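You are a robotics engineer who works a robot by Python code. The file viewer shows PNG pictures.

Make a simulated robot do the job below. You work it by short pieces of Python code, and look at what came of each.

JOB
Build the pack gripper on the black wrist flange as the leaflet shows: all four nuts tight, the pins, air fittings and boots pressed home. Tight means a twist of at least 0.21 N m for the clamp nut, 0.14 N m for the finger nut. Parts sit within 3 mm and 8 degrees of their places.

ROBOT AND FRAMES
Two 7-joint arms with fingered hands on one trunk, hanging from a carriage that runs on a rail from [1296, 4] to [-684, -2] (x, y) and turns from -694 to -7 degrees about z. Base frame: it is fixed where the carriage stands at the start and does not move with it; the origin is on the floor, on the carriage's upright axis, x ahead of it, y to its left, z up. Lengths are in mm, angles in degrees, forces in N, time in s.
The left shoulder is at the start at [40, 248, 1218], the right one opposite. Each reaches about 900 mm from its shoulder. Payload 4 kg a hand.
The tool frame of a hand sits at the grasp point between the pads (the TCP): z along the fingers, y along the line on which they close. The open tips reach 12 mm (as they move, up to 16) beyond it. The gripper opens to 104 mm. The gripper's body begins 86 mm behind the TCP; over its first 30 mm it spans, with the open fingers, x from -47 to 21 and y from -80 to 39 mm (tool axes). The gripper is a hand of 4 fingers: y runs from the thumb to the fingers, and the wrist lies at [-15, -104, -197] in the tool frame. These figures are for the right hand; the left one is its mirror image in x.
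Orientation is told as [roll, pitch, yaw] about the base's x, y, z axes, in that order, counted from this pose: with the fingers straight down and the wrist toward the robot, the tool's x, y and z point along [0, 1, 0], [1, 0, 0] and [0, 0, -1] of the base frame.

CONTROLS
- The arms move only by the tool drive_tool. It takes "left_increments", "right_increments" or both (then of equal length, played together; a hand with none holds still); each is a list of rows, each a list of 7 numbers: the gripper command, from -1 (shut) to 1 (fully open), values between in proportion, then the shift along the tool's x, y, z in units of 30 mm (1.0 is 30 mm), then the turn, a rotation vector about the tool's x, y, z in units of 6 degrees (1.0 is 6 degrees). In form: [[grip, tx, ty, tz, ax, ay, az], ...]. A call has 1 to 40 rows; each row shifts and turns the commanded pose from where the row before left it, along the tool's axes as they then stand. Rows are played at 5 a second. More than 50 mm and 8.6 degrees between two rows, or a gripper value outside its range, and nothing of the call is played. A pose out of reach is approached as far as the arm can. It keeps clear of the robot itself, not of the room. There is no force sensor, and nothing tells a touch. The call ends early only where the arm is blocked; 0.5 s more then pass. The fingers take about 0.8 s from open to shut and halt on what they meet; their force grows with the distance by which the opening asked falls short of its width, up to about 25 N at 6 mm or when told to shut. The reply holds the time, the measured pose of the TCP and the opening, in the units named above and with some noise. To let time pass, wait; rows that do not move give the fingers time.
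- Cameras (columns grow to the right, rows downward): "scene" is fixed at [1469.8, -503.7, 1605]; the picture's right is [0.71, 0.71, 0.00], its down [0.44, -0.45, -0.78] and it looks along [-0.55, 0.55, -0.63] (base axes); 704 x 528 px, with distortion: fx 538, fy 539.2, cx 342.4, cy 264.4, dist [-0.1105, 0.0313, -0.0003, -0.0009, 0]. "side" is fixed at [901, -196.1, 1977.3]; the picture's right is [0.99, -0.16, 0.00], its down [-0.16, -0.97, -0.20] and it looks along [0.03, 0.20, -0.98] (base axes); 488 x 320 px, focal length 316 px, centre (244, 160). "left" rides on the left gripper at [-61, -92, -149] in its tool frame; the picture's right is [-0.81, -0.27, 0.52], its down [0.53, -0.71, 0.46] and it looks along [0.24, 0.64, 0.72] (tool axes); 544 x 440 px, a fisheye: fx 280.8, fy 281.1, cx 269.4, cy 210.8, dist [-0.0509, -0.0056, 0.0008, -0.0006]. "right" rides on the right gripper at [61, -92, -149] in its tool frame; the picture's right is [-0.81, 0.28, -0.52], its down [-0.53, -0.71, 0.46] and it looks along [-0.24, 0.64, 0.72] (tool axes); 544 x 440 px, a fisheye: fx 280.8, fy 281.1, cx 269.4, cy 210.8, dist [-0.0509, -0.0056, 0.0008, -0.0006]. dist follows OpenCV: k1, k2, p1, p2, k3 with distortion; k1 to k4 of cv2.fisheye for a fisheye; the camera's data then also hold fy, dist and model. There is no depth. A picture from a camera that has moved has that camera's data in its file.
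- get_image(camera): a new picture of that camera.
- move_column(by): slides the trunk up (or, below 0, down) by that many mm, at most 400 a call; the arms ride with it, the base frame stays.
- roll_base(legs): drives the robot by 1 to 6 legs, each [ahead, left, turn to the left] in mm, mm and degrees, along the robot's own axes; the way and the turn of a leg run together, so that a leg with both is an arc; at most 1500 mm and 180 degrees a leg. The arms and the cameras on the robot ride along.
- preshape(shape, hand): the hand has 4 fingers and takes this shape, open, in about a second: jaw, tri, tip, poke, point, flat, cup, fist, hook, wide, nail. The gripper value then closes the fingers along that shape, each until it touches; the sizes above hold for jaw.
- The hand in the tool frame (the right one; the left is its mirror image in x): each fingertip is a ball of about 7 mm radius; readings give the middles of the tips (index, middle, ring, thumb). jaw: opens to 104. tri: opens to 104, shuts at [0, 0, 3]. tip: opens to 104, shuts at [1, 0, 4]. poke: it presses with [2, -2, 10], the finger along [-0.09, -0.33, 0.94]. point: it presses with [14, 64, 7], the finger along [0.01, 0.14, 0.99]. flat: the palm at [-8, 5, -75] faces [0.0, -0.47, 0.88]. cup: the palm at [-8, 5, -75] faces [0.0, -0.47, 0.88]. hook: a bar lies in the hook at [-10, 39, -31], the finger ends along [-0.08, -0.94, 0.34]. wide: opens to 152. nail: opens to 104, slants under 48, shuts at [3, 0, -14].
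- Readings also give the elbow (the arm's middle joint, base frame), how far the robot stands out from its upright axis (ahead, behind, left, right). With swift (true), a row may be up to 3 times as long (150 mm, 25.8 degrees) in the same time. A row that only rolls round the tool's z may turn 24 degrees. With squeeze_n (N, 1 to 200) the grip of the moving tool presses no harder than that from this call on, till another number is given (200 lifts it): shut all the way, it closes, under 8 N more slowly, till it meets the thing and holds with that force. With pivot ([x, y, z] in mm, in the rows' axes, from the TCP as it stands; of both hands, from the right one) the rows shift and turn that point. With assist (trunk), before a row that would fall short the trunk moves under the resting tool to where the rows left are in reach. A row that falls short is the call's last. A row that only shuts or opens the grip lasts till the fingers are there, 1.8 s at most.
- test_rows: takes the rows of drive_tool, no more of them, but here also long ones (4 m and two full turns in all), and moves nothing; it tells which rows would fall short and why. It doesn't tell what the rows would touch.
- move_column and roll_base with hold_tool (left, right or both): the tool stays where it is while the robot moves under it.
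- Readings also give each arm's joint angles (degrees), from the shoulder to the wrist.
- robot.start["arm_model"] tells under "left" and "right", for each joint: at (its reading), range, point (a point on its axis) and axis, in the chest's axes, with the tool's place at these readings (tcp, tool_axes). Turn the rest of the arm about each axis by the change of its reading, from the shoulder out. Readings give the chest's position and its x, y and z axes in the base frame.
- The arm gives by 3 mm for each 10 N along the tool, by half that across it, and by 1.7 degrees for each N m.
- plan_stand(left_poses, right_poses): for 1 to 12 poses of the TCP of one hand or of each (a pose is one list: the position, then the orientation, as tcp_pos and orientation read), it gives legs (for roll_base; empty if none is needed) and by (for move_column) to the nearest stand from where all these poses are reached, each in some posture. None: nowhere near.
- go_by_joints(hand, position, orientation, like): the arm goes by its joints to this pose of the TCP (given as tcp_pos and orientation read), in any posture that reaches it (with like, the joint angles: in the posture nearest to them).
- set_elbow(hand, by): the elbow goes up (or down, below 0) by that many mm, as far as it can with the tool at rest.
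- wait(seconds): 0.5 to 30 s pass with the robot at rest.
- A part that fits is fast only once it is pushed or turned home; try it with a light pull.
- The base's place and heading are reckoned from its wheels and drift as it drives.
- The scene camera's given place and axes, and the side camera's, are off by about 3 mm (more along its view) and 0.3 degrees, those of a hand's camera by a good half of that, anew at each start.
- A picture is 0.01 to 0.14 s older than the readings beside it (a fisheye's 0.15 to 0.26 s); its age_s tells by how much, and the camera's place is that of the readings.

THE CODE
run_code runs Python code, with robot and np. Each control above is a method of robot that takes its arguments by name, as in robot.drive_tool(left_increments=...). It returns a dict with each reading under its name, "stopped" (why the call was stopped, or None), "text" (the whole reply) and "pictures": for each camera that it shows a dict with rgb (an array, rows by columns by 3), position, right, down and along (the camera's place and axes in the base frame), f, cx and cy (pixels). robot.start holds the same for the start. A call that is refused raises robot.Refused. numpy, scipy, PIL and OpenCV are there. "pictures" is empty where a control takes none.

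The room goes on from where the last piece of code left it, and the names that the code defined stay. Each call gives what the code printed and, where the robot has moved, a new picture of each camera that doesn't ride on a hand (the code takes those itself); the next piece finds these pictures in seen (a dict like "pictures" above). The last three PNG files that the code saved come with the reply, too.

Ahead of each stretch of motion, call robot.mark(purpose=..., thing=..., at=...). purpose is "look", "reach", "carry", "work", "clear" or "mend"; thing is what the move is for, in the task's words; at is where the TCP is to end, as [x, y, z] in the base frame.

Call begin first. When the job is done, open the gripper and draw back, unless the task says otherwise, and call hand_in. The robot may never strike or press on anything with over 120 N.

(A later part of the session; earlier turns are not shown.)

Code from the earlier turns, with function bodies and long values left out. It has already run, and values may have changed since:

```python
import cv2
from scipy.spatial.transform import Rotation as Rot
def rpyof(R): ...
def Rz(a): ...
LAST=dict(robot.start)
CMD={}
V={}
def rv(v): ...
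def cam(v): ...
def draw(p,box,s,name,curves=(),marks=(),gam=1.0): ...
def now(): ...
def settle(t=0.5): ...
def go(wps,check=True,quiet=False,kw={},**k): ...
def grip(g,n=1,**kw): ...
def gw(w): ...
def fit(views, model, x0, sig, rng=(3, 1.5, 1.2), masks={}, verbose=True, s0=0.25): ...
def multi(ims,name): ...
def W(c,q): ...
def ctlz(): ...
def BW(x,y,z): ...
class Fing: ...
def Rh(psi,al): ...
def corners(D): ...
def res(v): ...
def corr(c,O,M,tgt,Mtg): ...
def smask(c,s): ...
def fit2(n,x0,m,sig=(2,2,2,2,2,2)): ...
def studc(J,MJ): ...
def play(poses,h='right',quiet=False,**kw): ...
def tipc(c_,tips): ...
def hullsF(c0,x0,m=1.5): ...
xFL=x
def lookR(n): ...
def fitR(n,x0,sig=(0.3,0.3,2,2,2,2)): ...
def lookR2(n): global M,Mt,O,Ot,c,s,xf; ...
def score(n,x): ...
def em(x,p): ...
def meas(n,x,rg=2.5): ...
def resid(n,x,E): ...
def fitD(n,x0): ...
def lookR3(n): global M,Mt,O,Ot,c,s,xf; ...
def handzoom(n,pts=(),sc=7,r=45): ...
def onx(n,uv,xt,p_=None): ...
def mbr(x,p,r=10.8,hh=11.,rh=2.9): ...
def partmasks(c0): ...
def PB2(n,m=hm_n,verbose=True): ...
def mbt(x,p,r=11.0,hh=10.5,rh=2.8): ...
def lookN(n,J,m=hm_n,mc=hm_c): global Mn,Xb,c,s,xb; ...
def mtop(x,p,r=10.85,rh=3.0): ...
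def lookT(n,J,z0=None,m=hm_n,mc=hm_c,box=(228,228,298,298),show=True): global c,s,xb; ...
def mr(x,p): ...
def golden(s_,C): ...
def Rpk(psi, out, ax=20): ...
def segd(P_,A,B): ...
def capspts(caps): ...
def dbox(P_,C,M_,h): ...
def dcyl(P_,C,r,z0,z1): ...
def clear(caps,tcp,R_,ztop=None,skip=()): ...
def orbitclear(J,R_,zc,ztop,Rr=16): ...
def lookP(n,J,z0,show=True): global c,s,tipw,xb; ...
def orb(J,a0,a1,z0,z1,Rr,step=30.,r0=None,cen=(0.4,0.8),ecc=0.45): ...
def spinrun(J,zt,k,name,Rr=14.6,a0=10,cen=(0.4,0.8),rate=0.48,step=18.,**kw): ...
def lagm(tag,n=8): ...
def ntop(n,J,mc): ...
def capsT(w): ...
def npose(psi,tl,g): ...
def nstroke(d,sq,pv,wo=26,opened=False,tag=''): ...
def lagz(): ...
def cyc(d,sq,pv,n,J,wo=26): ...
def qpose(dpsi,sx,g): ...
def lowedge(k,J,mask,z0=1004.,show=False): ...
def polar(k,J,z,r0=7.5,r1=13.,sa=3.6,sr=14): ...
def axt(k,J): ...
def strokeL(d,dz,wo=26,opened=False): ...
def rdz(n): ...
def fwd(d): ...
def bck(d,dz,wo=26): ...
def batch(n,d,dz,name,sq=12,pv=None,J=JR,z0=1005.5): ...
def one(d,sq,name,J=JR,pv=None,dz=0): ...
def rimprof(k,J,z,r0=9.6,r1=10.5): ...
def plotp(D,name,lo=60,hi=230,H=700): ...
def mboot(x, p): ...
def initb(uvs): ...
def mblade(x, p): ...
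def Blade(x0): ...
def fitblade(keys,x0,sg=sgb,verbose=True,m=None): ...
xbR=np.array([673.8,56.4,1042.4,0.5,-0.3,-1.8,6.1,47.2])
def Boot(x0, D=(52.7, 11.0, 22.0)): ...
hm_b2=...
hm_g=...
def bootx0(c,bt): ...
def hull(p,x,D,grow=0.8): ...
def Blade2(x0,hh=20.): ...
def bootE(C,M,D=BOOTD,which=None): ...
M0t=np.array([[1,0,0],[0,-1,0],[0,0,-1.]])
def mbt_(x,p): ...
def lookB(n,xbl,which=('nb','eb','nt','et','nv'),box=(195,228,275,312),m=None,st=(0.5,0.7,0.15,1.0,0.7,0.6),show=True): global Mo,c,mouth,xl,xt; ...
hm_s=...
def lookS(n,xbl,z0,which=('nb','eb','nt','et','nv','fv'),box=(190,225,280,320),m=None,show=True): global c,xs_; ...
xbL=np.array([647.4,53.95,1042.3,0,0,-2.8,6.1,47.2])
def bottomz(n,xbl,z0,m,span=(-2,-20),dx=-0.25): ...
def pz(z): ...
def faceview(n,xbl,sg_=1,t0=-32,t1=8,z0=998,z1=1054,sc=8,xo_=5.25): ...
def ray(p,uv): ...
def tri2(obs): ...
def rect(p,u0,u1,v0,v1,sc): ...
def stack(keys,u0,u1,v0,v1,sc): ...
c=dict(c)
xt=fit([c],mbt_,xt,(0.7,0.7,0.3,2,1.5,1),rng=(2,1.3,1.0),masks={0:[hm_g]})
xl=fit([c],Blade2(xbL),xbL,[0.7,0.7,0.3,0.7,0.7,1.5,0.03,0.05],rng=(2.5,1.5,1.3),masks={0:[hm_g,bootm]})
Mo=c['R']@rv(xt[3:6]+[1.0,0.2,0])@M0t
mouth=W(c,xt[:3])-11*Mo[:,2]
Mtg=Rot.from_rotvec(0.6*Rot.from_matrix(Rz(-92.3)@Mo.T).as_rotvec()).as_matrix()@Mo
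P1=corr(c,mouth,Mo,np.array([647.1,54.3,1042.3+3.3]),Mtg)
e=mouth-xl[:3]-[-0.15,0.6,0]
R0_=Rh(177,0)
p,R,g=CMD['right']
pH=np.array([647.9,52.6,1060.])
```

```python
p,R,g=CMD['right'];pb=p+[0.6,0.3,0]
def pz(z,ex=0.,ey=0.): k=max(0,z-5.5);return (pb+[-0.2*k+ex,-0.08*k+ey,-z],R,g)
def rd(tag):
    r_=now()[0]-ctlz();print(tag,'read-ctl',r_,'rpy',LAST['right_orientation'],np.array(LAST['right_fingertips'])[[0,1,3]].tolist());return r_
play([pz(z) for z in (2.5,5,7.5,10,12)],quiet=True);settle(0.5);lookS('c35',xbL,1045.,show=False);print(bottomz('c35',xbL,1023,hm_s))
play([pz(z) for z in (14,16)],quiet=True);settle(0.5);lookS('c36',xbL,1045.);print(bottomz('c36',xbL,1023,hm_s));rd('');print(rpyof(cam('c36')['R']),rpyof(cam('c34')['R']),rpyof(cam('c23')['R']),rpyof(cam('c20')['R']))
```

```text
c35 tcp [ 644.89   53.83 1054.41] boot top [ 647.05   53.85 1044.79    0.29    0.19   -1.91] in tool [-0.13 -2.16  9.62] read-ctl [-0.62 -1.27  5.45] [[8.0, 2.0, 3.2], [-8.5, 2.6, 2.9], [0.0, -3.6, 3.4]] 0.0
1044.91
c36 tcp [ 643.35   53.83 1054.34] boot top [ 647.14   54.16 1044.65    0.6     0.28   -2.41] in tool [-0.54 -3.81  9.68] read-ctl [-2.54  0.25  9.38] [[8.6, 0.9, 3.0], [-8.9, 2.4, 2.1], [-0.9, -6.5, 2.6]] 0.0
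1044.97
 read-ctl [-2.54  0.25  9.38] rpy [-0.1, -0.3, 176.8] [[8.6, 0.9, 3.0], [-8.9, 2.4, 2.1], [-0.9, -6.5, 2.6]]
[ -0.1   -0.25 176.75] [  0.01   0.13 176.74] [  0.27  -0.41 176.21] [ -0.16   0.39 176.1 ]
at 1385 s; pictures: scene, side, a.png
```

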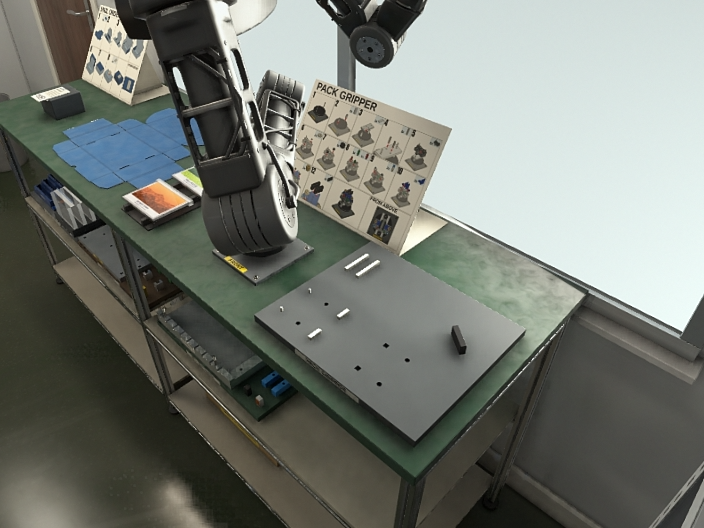

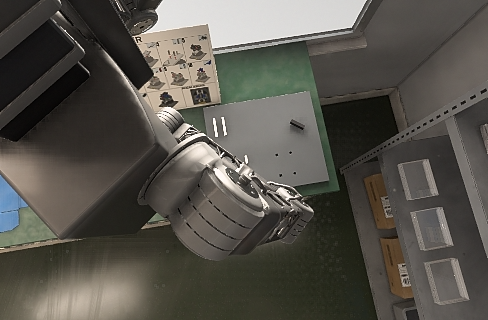

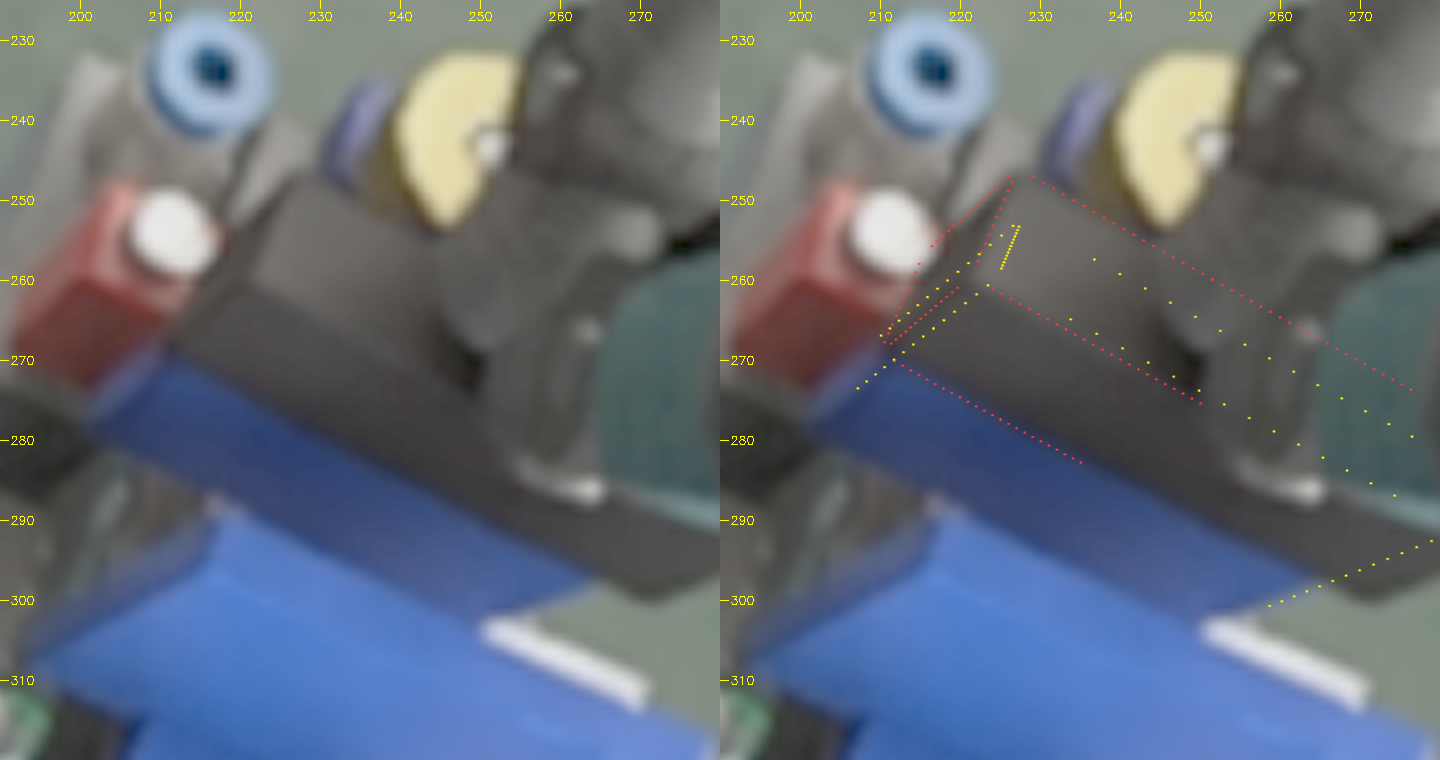

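```python
play([pz(18,-0.5),pz(19.5,-0.9)],quiet=True,squeeze_n=200);settle(0.5);lookS('c37',xbL,1045.,show=False);print(bottomz('c37',xbL,1023,hm_s),rpyof(c['R']))
tp=np.array(LAST['right_fingertips'])
if tp[[0,1,3],2].min()>0 and c['tcp'][2]>1051:
    play([pz(21.2,-1.3),pz(23,-1.7)],quiet=True);settle(0.5);lookS('c38',xbL,1045.);print(bottomz('c38',xbL,1023,hm_s),rpyof(c['R']))
```

```text
c37 tcp [ 642.68   53.14 1053.17] boot top [ 647.17   54.22 1045.07    0.23    0.18   -2.33] in tool [-1.36 -4.42  8.09] read-ctl [-0.83 -0.24 11.91] [[6.6, -0.1, 2.3], [-11.8, -2.4, 1.2], [-2.6, -5.4, 2.7]] 0.0
1045.22 [  0.06  -0.03 176.58]
c38 tcp [ 643.27   55.34 1052.84] boot top [ 647.08   54.07 1044.92    0.4     0.67   -2.36] in tool [ 1.07 -3.85  7.93] read-ctl [-0.04  2.63 14.31] [[9.3, -2.6, 1.1], [-8.8, -2.4, 0.6], [-0.2, -5.2, 3.4]] 0.0
1045.64 [ -0.32   0.22 176.42]
at 1388 s; pictures: scene, side, a.png
```

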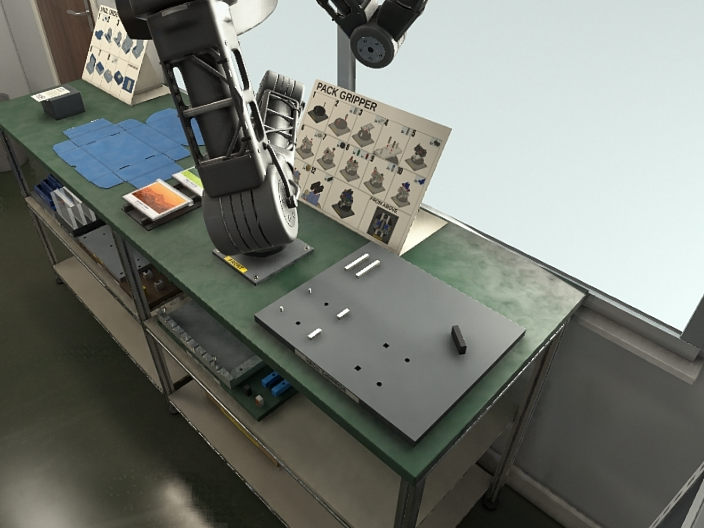

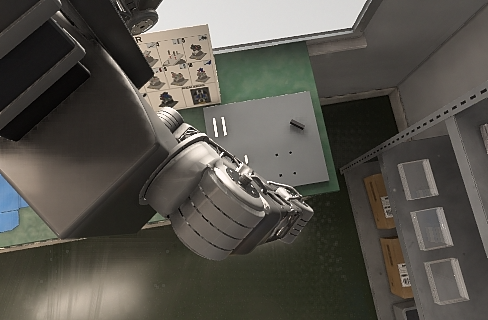

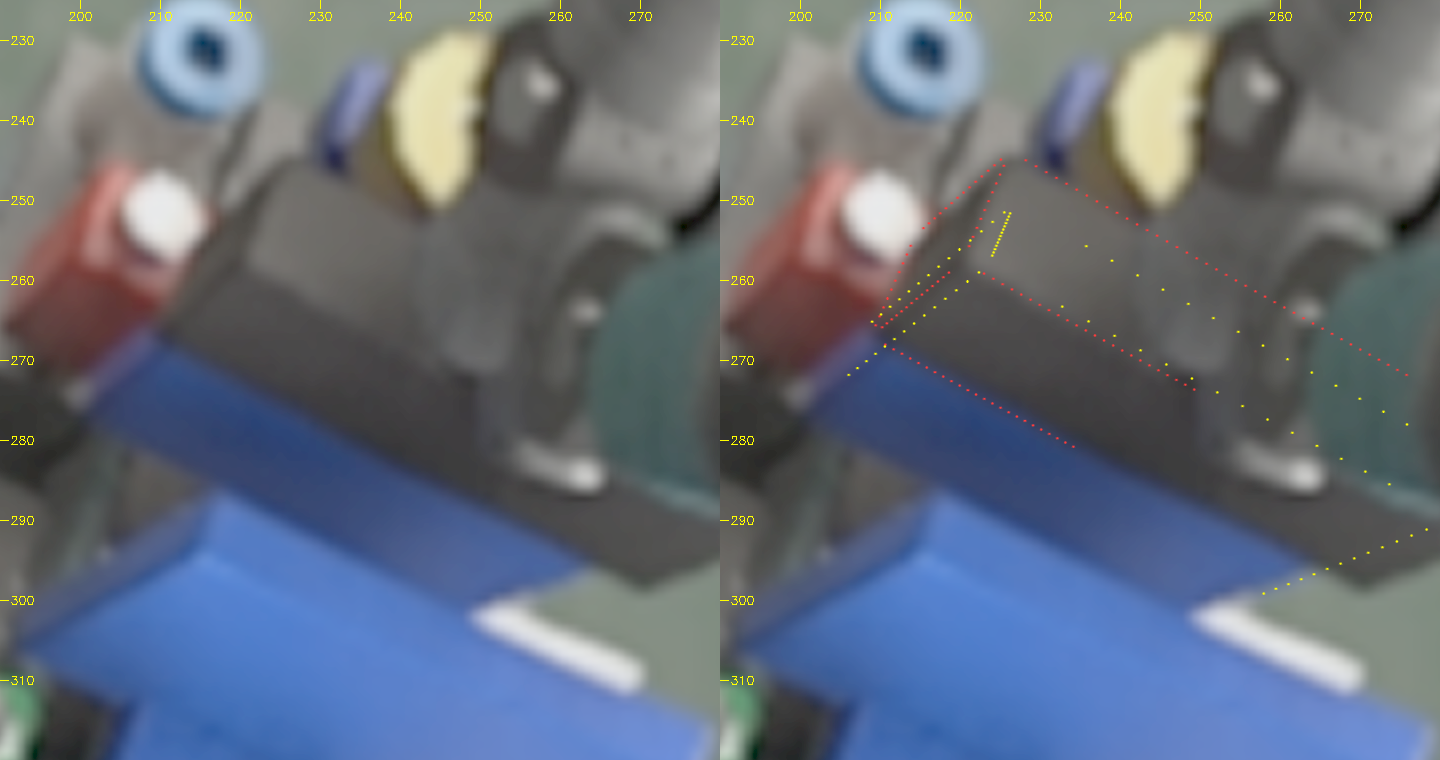

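```python
p0=pH.copy();pg=np.array([647.6,52.6,1042.6]);R=CMD['right'][1]
play([pz(20,-1.0),pz(16),pz(12),pz(8),pz(4),(p0,R,-1),(p0,R,gw(17)),(p0+[-0.2,0,-7],R,gw(17)),(pg+[0,0,3.5],R,gw(17)),(pg,R,gw(17))],quiet=True,squeeze_n=200);settle(0.5)
lookS('c39',xbL,1045.,m=hm_b2,show=False);print(bottomz('c39',xbL,1023,hm_g))
grip(-1,2,squeeze_n=1.5);settle(0.5);lookS('c40',xbL,1045.,m=hm_g,show=False);print(bottomz('c40',xbL,1023,hm_g))
p,R,g=CMD['right'];play([(p+[0,0,z],R,g) for z in (1.5,3.0)],quiet=True);settle(0.6);lookS('c41',xbL,1045.5,m=hm_g,show=False);print(bottomz('c41',xbL,1023.5,hm_g))
multi([faceview(k,xbL) for k in ('c33','c39','c40','c41')],'a.png')
multi([draw(cam(k),(205,230,275,300),6,'b.png',[],gam=0.5) for k in ('c39','c40','c41')],'b.png')
```

```text
c39 tcp [ 646.3    53.38 1044.97] boot top [ 647.2    54.36 1043.38    0.41    0.62   -2.6 ] in tool [-1.04 -0.84  1.59] read-ctl [-1.78  0.25  1.18] [[8.1, 14.7, 4.2], [-9.2, 15.5, 4.3], [-0.2, -14.8, 1.8]] 17.6
1044.06
c40 tcp [ 646.67   53.4  1044.52] boot top [ 647.17   54.25 1042.74    0.29    0.51   -2.39] in tool [-0.87 -0.45  1.78] read-ctl [-1.22 -0.73  0.96] [[9.2, 12.5, 4.1], [-8.5, 12.4, 5.3], [0.0, -11.6, 3.1]] 6.8
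1043.32
c41 tcp [ 646.32   53.7  1046.27] boot top [ 647.16   54.36 1044.79    0.28    0.57   -2.75] in tool [-0.71 -0.8   1.49] read-ctl [-0.96  0.25  0.45] [[9.2, 12.5, 4.1], [-8.5, 12.4, 5.3], [0.0, -11.6, 3.1]] 6.8
1045.5
at 1394 s; pictures: scene, side, a.png, b.png
```

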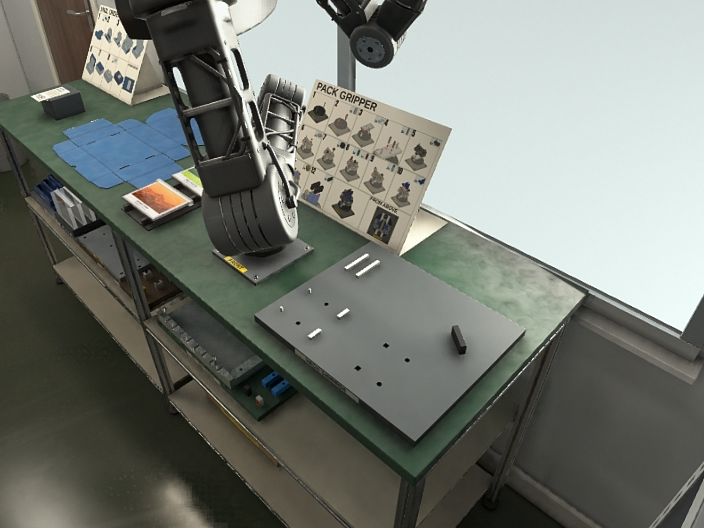

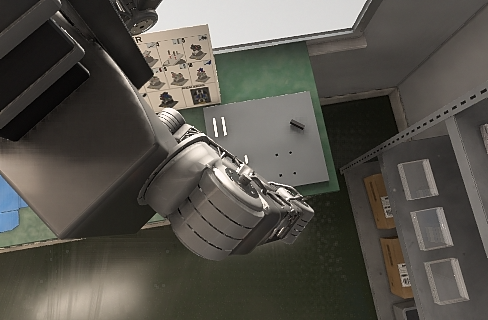

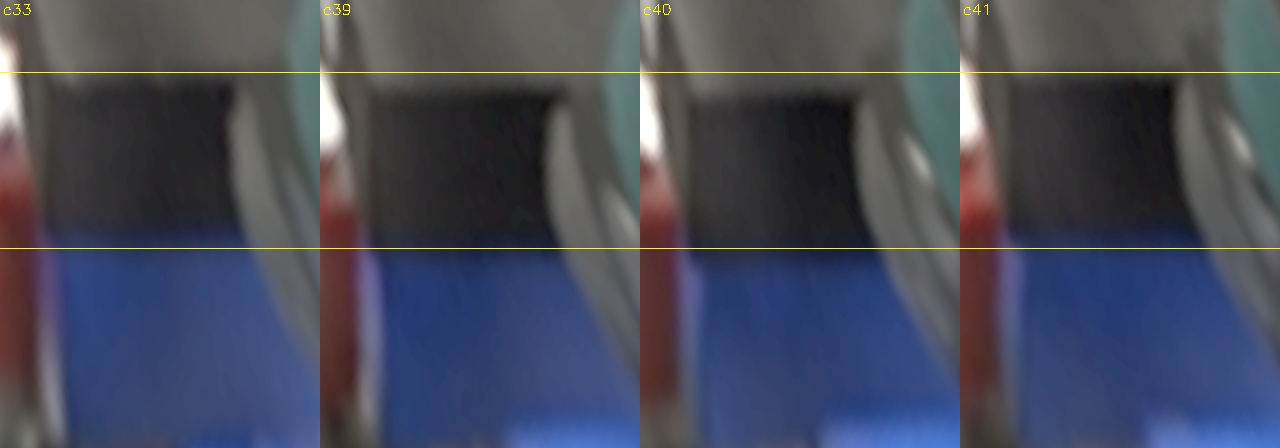

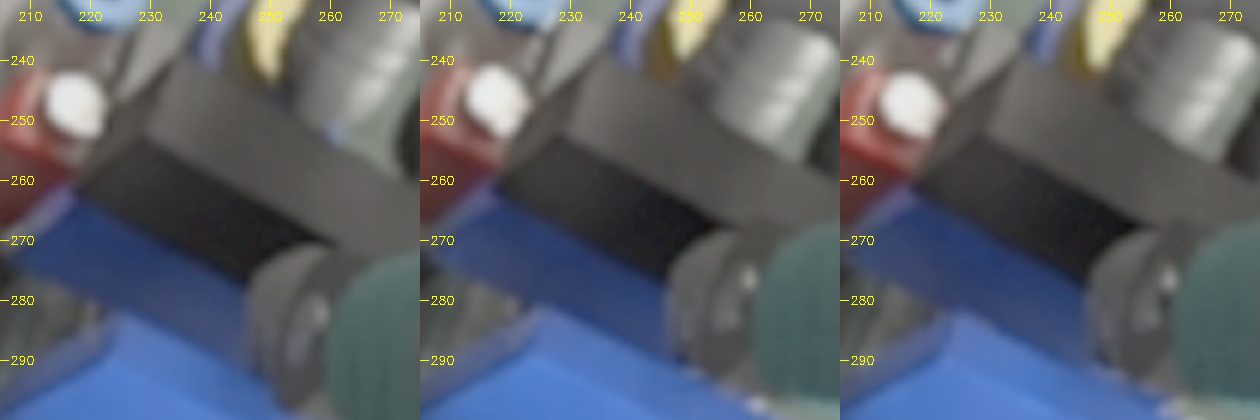

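```python
settle(3.0);lookS('c42',xbL,1045.5,m=hm_g,show=False);print(bottomz('c42',xbL,1023.5,hm_g))
a=cam('c41')['rgb'][235:280,210:250].astype(np.float32).mean(2);b=cam('c42')['rgb'][235:280,210:250].astype(np.float32).mean(2);print(cv2.phaseCorrelate(a,b))
multi([draw(cam(k),(205,230,275,300),6,'b.png',[],gam=0.5) for k in ('c40','c41','c42')],'b.png')
# the fingers' feet on the jaws, from the low view of the left finger
ca=cam('a35');cvf=[q[0] for q in Fing(xFL)(xFL,ca)]
jw=[(np.array([BW(x,-10.17,0)[:2].tolist()+[991.41] for x in np.linspace(-60,-20,20)]),(255,255,0)),(np.array([BW(-60.1,y,0)[:2].tolist()+[991.41] for y in np.linspace(-10,10,10)]),(255,255,0))]
multi([draw(ca,(195,225,275,325),8,'a.png',[],gam=0.6),draw(ca,(195,225,275,325),8,'a.png',cvf+jw,gam=0.6)],'a.png')
```

```text
c42 tcp [ 646.44   53.64 1046.28] boot top [ 647.16   54.35 1044.63    0.2     0.62   -2.61] in tool [-0.76 -0.68  1.65] read-ctl [-0.97  0.25  0.46] [[9.2, 12.5, 4.1], [-8.5, 12.4, 5.3], [0.0, -11.6, 3.1]] 6.8
1045.34
((-0.1022436237733011, 0.5699556928206277), 1.0115054394801457)
at 1397 s; pictures: scene, side, b.png, a.png
```

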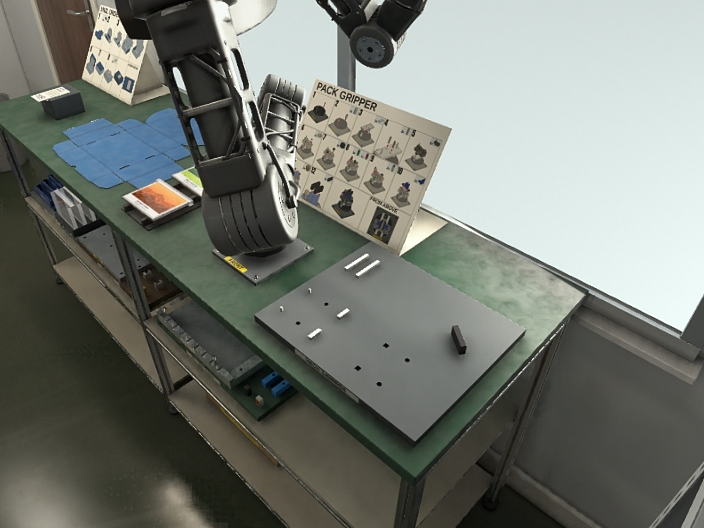

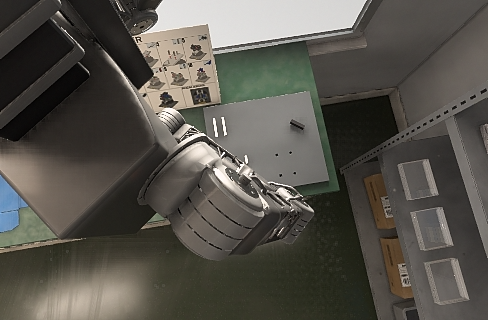

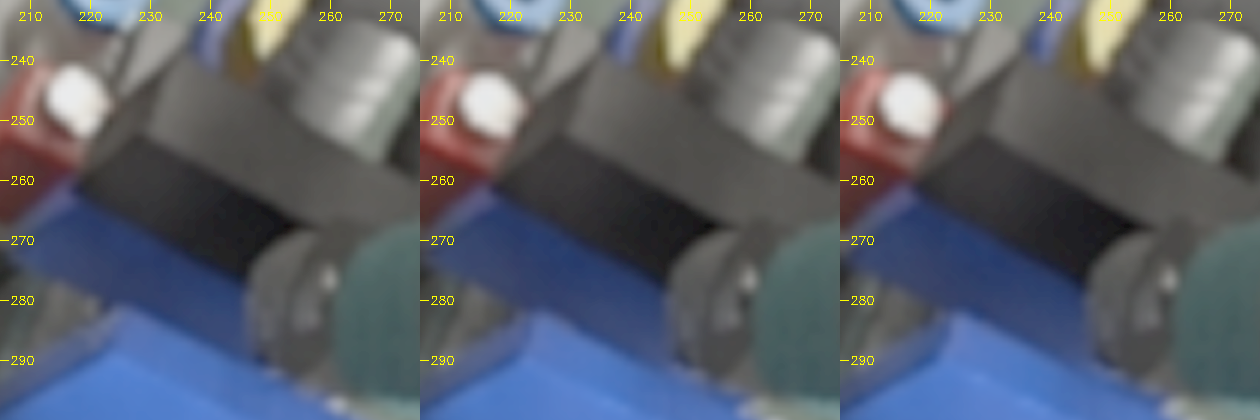

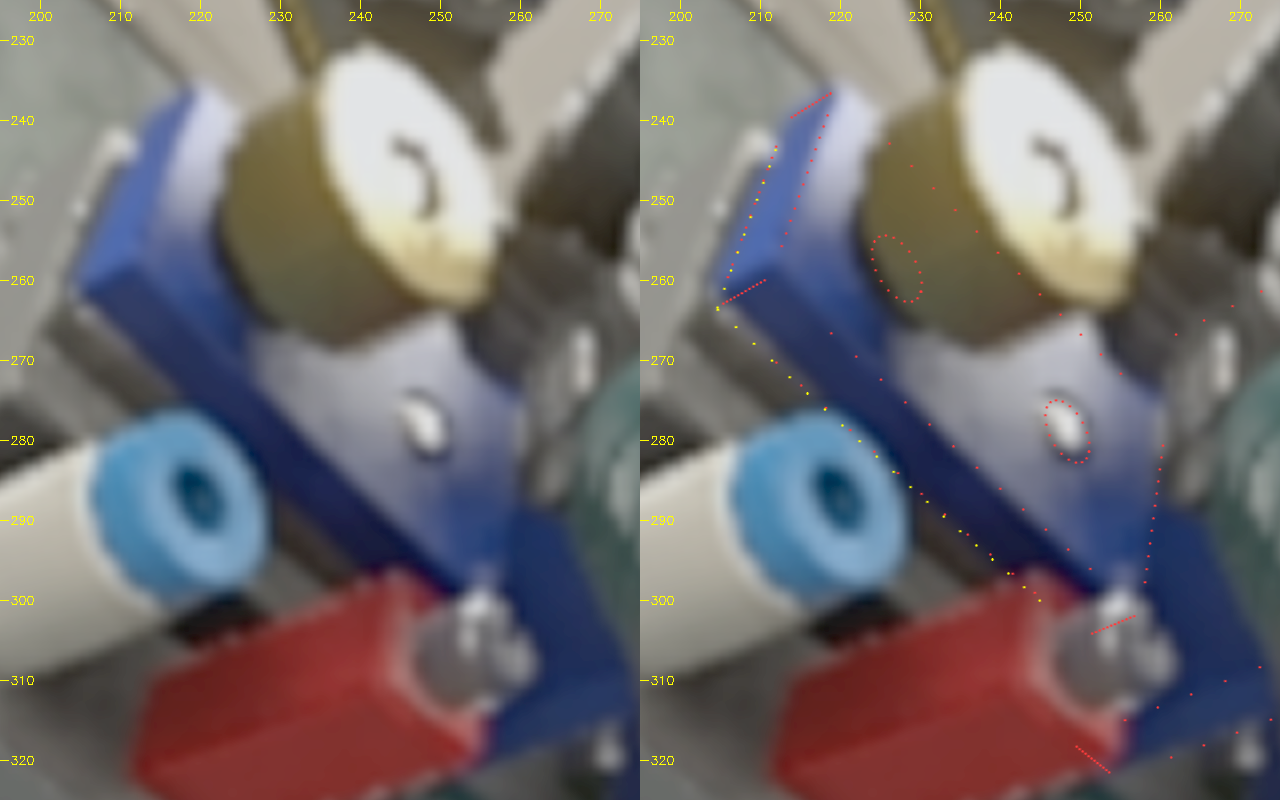

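```python
robot.mark(purpose='mend',thing='first black boot',at=[673,56,1068])
p,R,g=CMD['right']
play([(p+[0,0,-z],R,g) for z in (2,4,6)],quiet=True);settle(0.5)
lookS('c43',xbL,1044.5,m=hm_g,show=False);print(bottomz('c43',xbL,1023,hm_g))
p,R,g=CMD['right']
play([(p+[0,0,z],R,g) for z in (1.5,4,9,16,24,31)],quiet=True,squeeze_n=4)
R2=Rz(0.6)@R;dxy=np.r_[xbR[:2]-[0.6,0]-xbL[:2],0]
go([(p+[3,0.3,36],R,g),(p+dxy+[-3,0,36],R2,g),(p+dxy+[0,0,29.5],R2,g)],v=9,quiet=True);settle(0.8)
xbR1=np.array([673.1,56.4,1042.4,0.5,0,-1.7,6.1,47.2])
xt=np.array([-0.7,-0.9,cam('c43')['tcp'][2]-1044.9+11,-1.2,-0.5,-1.5]);print(xt)
lookB('c44',xbR1,which=('nb','eb','nt','et','nv','fv','ft'),st=(0.7,0.7,0.3,2,1.5,1))
```

```text
c43 tcp [ 646.22   53.69 1042.85] boot top [ 647.19   54.38 1043.11    0.23    0.66   -2.5 ] in tool [-0.74 -0.92 -0.26] read-ctl [-1.72 -0.81  3.05] [[9.0, 10.8, 4.1], [-8.1, 11.3, 4.3], [0.0, -11.6, 3.1]] 7.1
1043.87
[-0.7  -0.9   8.95 -1.2  -0.5  -1.5 ]
c44 tcp [ 672.8    56.24 1070.45] in tool [-0.2  -1.92  9.11 -0.24  0.29 -1.75] blade [ 673.09   56.37 1042.4     0.43    0.03   -1.71] 
  mouth-blade [ 1.84 -0.11  7.95] dyaw 0.7 up [-0.91  0.47] read-ctl [0.8  0.84 1.08] [[9.0, 10.8, 4.1], [-9.3, 11.6, 4.4], [0.0, -11.6, 3.1]] 6.3
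at 1402 s; pictures: scene, side, a.png
```

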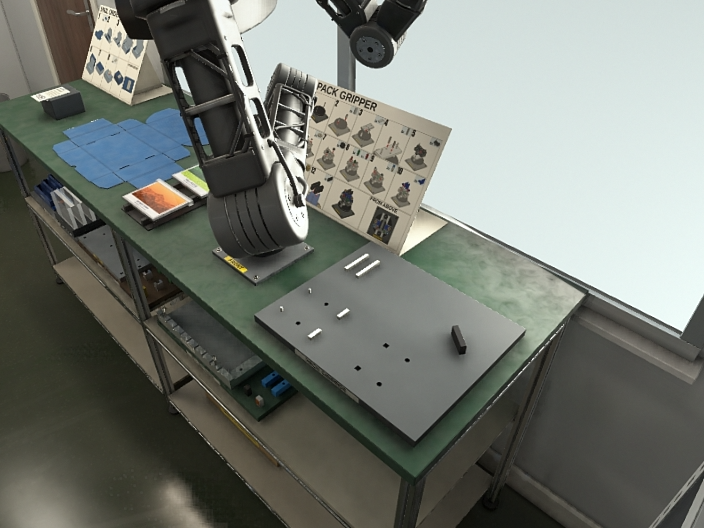

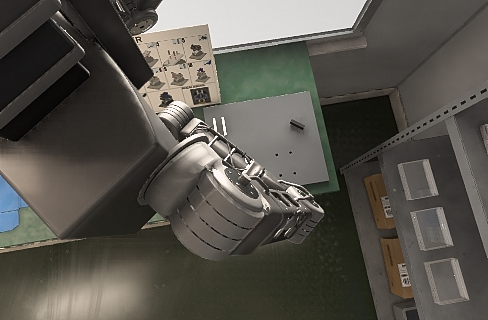

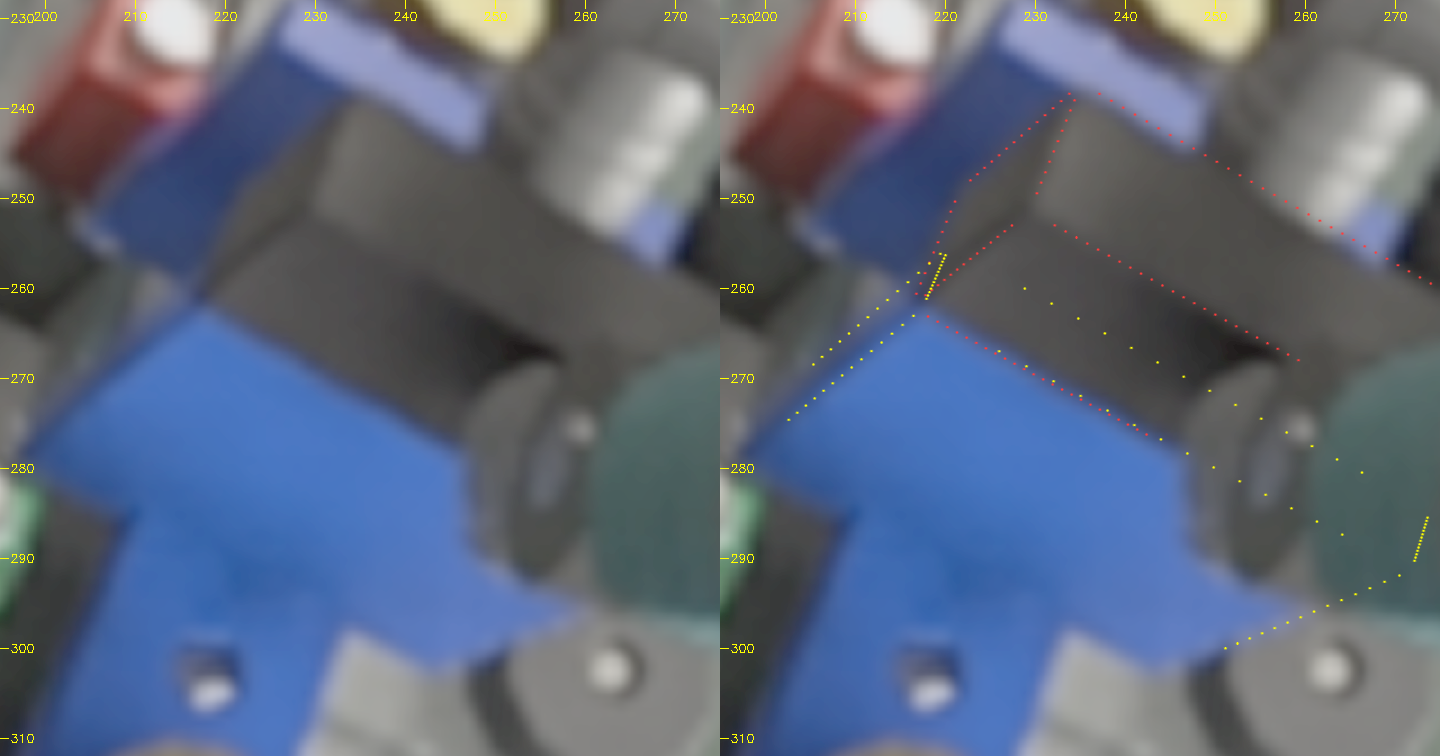

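```python
def rawfit(k,z,m=hm_g):
    cc=dict(cam(k),which=['nt','et','nv','ft']);return fit([cc],mbt_,np.array([-0.6,-1.2,z,-1.2,-0.5,-1.5]),(1,1,0.01,0.3,0.3,0.6),rng=(2,1.3,1.0),masks={0:[m]},verbose=False)
for k in ('c2','c9','c15','c16','c27','c28','c31','c40','c42','c43','c44'): print(k,rawfit(k,10.)[:3],np.array(V[k]['tips'])[[0,1,3]].tolist())
multi([draw(cam(k),(222,232,282,292),6,'b.png',[],gam=0.5) for k in ('c28','c42','c43','c44')],'b.png')
```

```text
c2 [-0.47 -1.   10.  ] [[7.4, 10.2, 4.6], [-8.3, 9.4, 3.1], [1.3, -11.9, 1.7]]
c9 [-0.63 -1.38 10.  ] [[9.0, 9.0, 4.0], [-8.6, 9.3, 3.4], [1.3, -12.1, 3.0]]
c15 [-0.28 -1.09 10.  ] [[8.7, 10.9, 3.6], [-8.8, 12.3, 3.5], [0.1, -11.8, 2.7]]
c16 [-0.02 -0.52 10.  ] [[8.1, 11.2, 4.2], [-9.4, 10.6, 4.2], [0.0, -11.4, 2.4]]
c27 [-0.04 -1.34 10.  ] [[8.8, 10.4, 3.5], [-8.6, 12.5, 4.2], [0.5, -12.1, 3.4]]
c28 [-0.24 -1.43 10.  ] [[8.8, 10.4, 3.5], [-8.9, 11.8, 3.2], [0.6, -12.2, 4.3]]
c31 [-0.82 -1.12 10.  ] [[8.4, 9.0, 4.5], [-9.6, 10.4, 3.8], [-0.2, -11.1, 3.0]]
c40 [-0.12 -1.67 10.  ] [[9.2, 12.5, 4.1], [-8.5, 12.4, 5.3], [0.0, -11.6, 3.1]]
c42 [-0.02 -1.87 10.  ] [[9.2, 12.5, 4.1], [-8.5, 12.4, 5.3], [0.0, -11.6, 3.1]]
c43 [-0.44 -0.94 10.  ] [[9.0, 10.8, 4.1], [-8.1, 11.3, 4.3], [0.0, -11.6, 3.1]]
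c44 [-0.75 -1.17 10.  ] [[9.0, 10.8, 4.1], [-9.3, 11.6, 4.4], [0.0, -11.6, 3.1]]
at 1402 s; pictures: b.png
```

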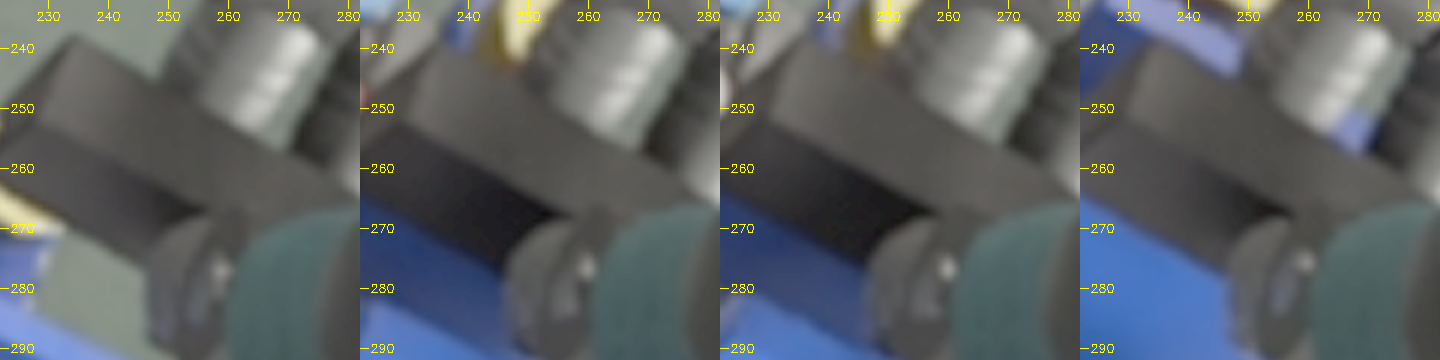

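```python
robot.mark(purpose='carry',thing='first black boot',at=[671,57,1048])
p,R,g=CMD['right']
play([(p+[-1.2,0.5,-2.5],R,g),(p+[-1.7,0.6,-5.3],R,g)],quiet=True);settle(0.7)
lookB('c45',xbR1,show=True)
e=mouth-xl[:3]-[-0.15,0.6,0];print(e)
if abs(e[0])<0.7 and abs(e[1])<0.7:
    p,R,g=CMD['right'];d=-0.6*np.array([e[0],e[1],0])
    play([(p+d+[0,0,-z],R,g) for z in (2,4,6)],quiet=True);settle(0.6)
    lookB('c46',xbR1,st=(0.5,0.7,1.0,1.5,1.5,0.6))
```

```text
c45 tcp [ 671.16   57.08 1065.34] in tool [-0.15 -1.95  9.11 -0.17  0.59 -1.95] blade [ 673.24   56.69 1042.4     0.56   -0.03   -1.61] 
  mouth-blade [0.06 0.26 2.84] dyaw 0.8 up [-0.93  0.88] read-ctl [-0.81 -0.16  0.3 ] [[9.0, 10.8, 4.1], [-9.3, 11.6, 4.4], [0.0, -11.6, 3.1]] 6.3
[ 0.21 -0.34  2.84]
c46 tcp [ 671.5    57.27 1061.46] in tool [-0.32 -1.51  8.63 -0.49  0.78 -1.51] blade [ 673.21   56.69 1042.4     0.47    0.02   -1.71] 
  mouth-blade [-0.1   0.63 -0.57] dyaw 0.4 up [-0.46  1.03] read-ctl [0.07 0.56 2.3 ] [[9.0, 10.4, 3.7], [-8.4, 9.2, 4.3], [0.2, -11.5, 3.5]] 6.2
at 1405 s; pictures: scene, side, a.png
```

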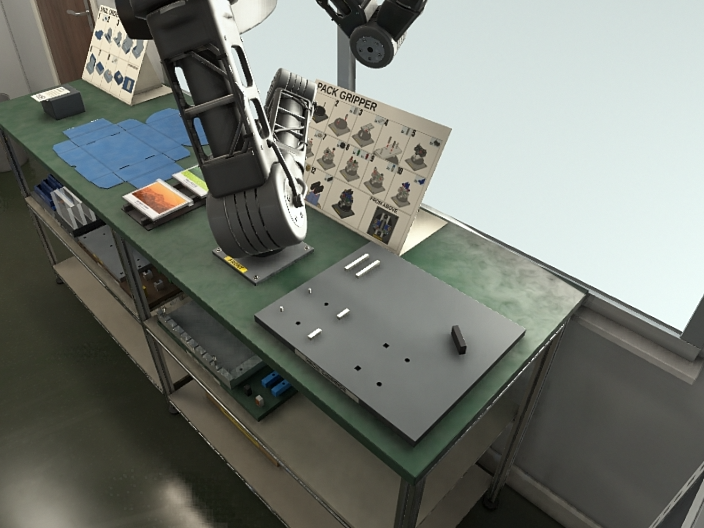

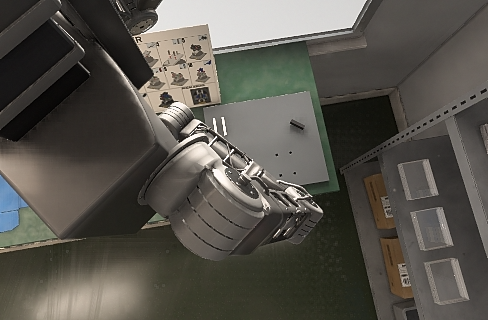

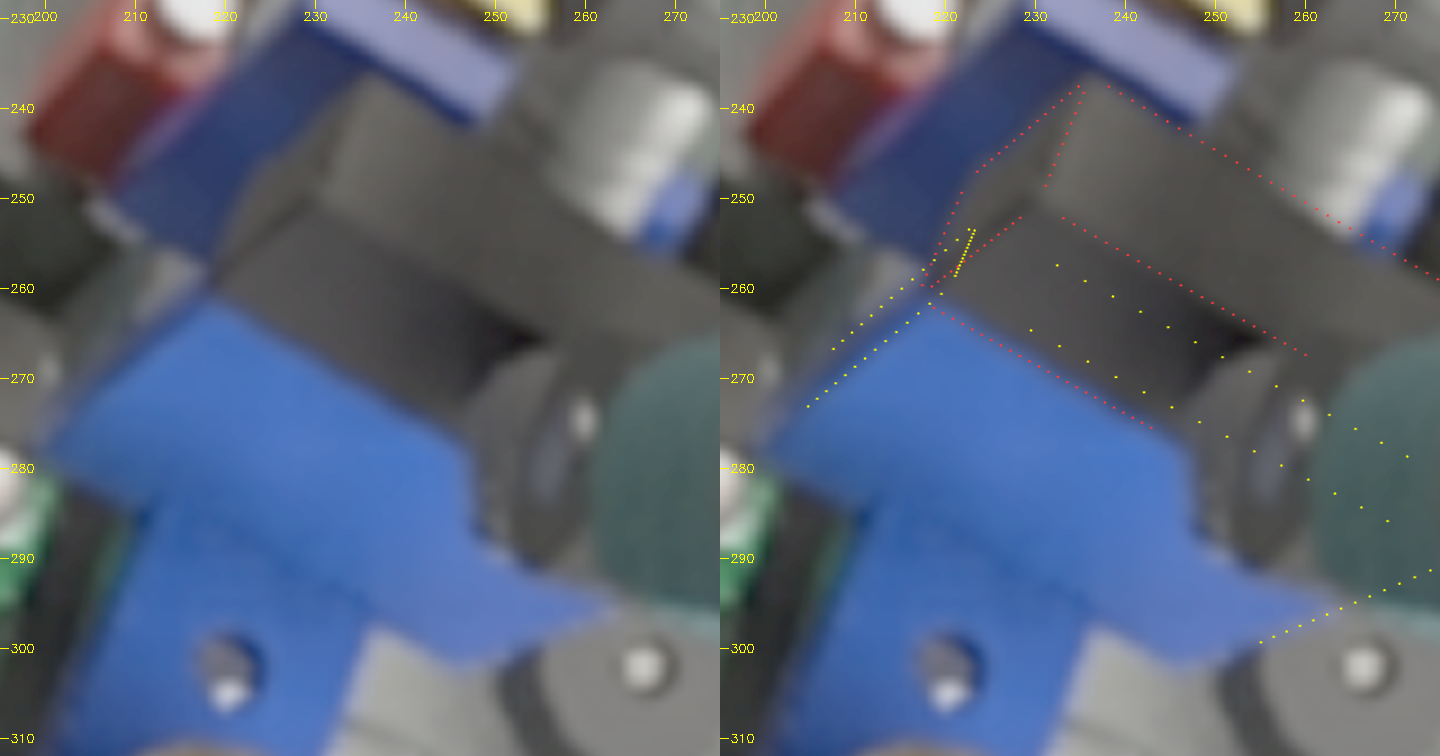

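```python
p,R,g=CMD['right'];d=np.array([-0.5,-0.5,0])
play([(p+[0,0,2.],R,g),(p+d*0.7+[0,0,4.],R,g),(p+d+[0,0,2.2],R,g),(p+d+[0,0,0.3],R,g),(p+d+[0,0,-1.4],R,g)],quiet=True);settle(0.6)
lookB('c47',xbR1,st=(0.5,0.7,1.0,1.5,1.5,0.6));print(mouth,c['tcp']-CMD['right'][0])
```

```text
c47 tcp [ 670.9    56.9  1059.48] in tool [-0.98 -1.12  7.61 -0.33  1.2  -1.48] blade [ 673.25   56.68 1042.4     0.52   -0.01   -1.57] 
  mouth-blade [-1.03  0.85 -1.53] dyaw 0.2 up [-0.72  1.48] read-ctl [-0.94 -0.35  1.72] [[8.8, 10.0, 3.1], [-8.4, 9.2, 4.3], [0.2, -10.0, 2.8]] 5.1
[ 672.22   57.53 1040.87] [-0.17  1.54  3.08]
at 1407 s; pictures: scene, side, a.png
```

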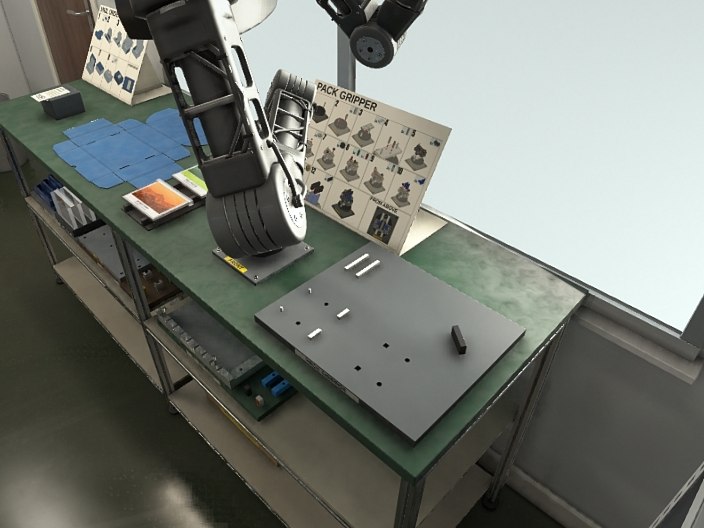

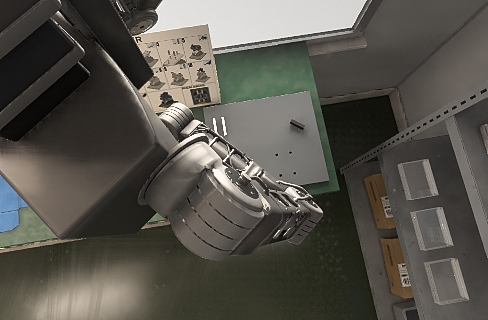

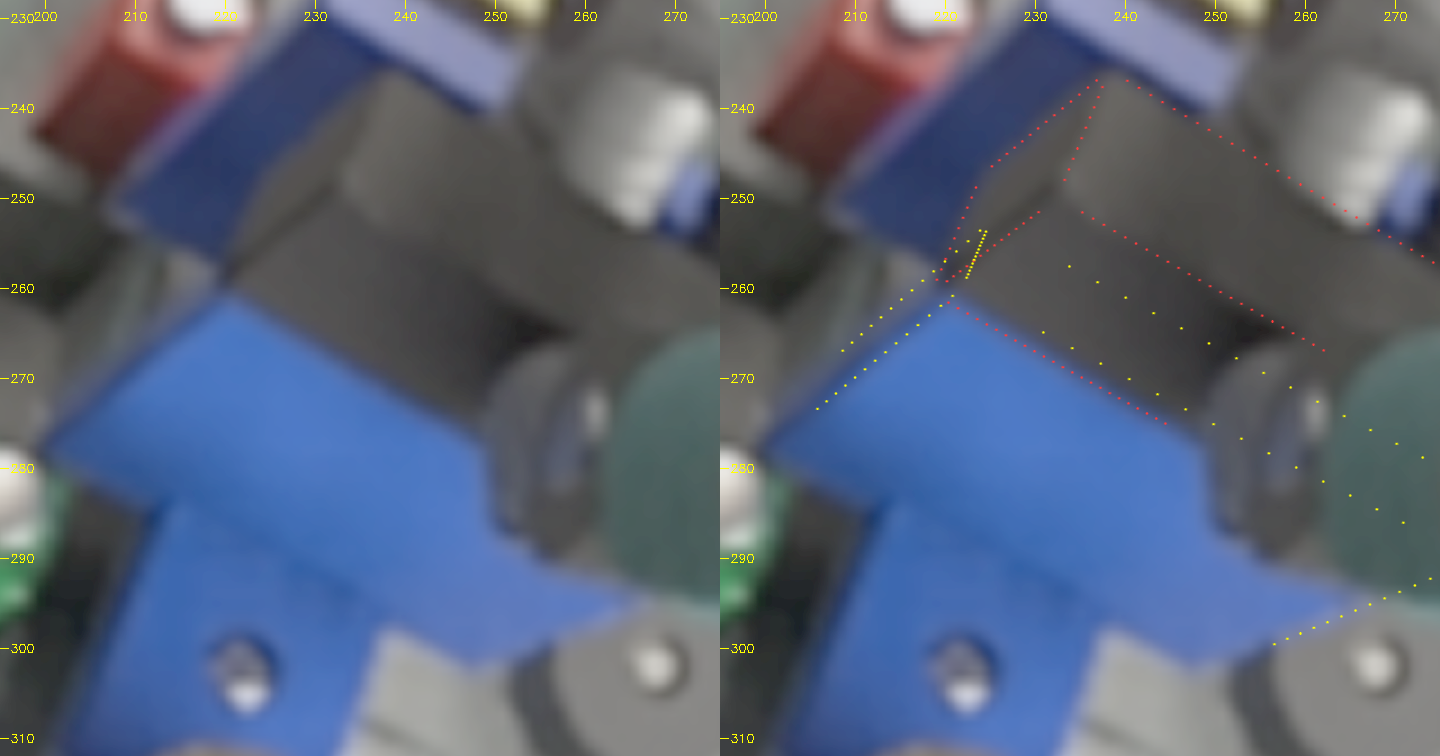

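```python
p,R,g=CMD['right'];d=np.array([0.0,-0.8,0]);R3=Rz(0.5)@R
play([(p+[0,0,2.2],R,g),(p+d+[0,0,5.2],R3,g)],quiet=True);settle(0.7)
xt[2]=6.7;xt[1]=-1.65
lookB('c48',xbR1,which=('nb','eb','nt','et','nv','ft','fv'),st=(0.7,0.7,0.1,1.5,1.5,0.8));print(mouth,c['tcp']-CMD['right'][0])
```

```text
c48 tcp [ 670.26   55.65 1062.68] in tool [-0.55 -1.8   6.71 -0.04 -0.65 -0.66] blade [ 673.17   56.55 1042.4     0.53   -0.01   -1.66] 
  mouth-blade [-0.86 -0.33  2.58] dyaw -0.0 up [-1.11 -0.43] read-ctl [-0.38  0.8  -0.66] [[7.9, 9.7, 4.2], [-7.8, 9.3, 2.9], [0.2, -9.6, 3.4]] 3.3
[ 672.31   56.21 1044.98] [-0.82  1.1   1.08]
at 1409 s; pictures: scene, side, a.png
```

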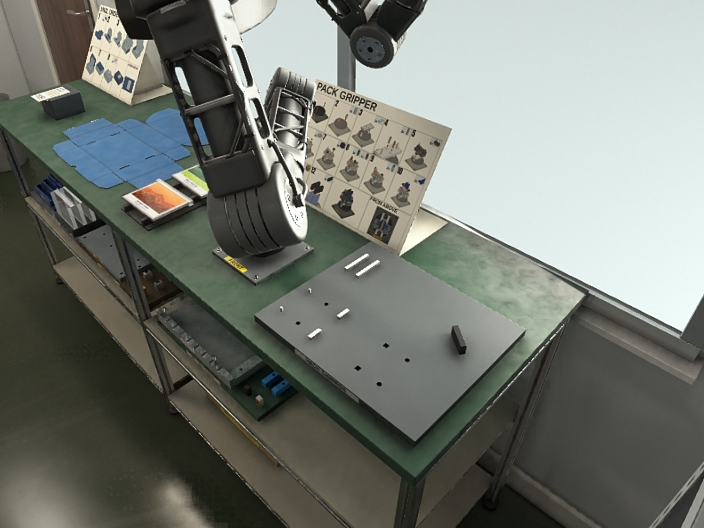

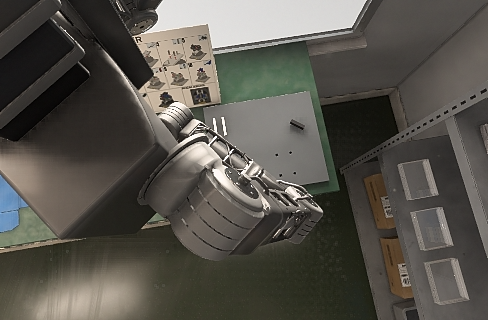

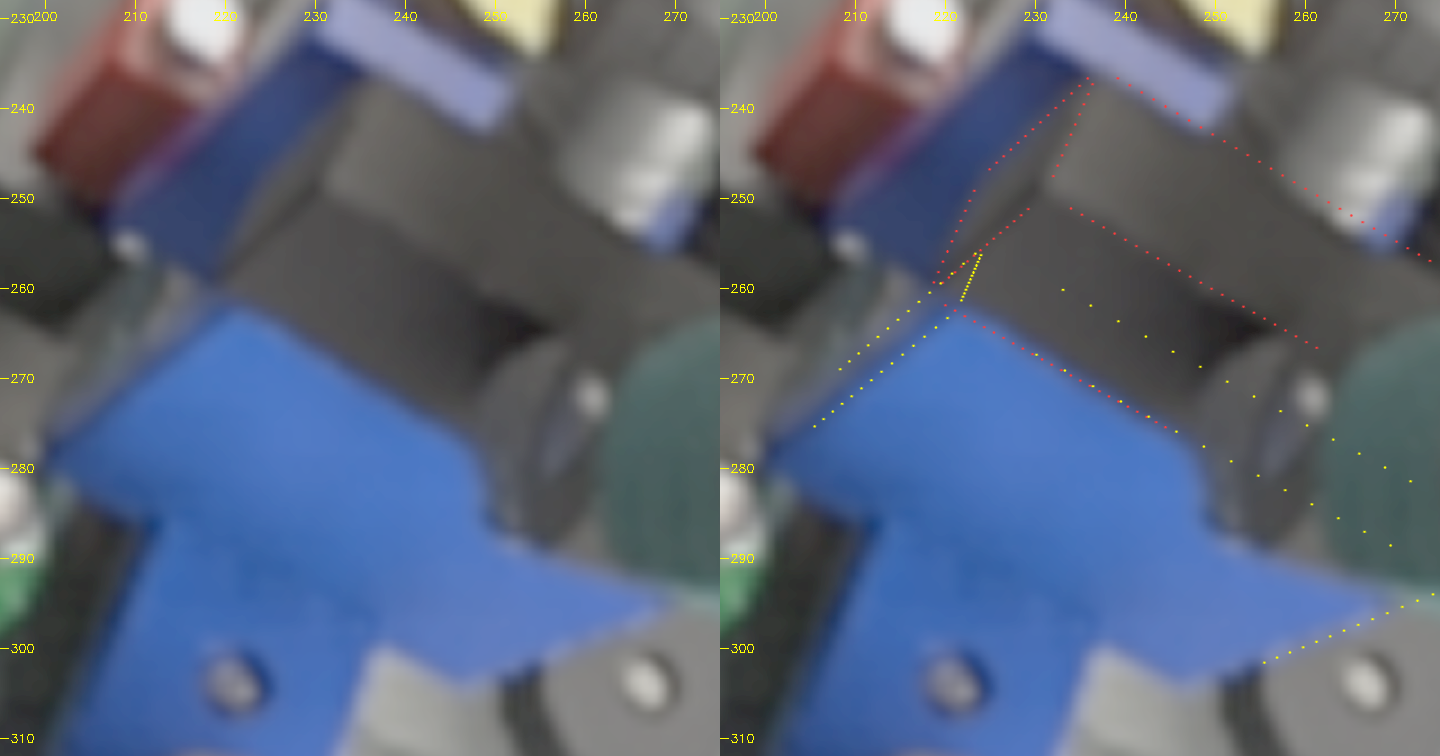

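```python
p,R,g=CMD['right'];d=np.array([0.45,0.2,0]);R3=Rz(0.4)@R
play([(p+d+[0,0,-2.0],R3,g),(p+d+[0,0,-4.0],R3,g),(p+d+[0,0,-6.0],R3,g)],quiet=True);settle(0.6)
lookB('c49',xbR1,st=(0.5,0.7,1.0,1.5,1.5,0.6));print(mouth,c['tcp']-CMD['right'][0])
```

```text
c49 tcp [ 671.     56.03 1058.38] in tool [-0.66 -1.46  6.25  0.5   0.6  -0.13] blade [ 673.15   56.5  1042.4     0.49    0.     -1.65] 
  mouth-blade [-0.34  0.01 -1.26] dyaw -0.0 up [-1.61  0.78] read-ctl [-0.87  0.63  1.33] [[9.3, 8.2, 2.1], [-8.3, 9.1, 3.1], [0.2, -9.6, 3.4]] 5.0
[ 672.81   56.5  1041.14] [-0.52  1.27  2.78]
at 1410 s; pictures: scene, side, a.png
```

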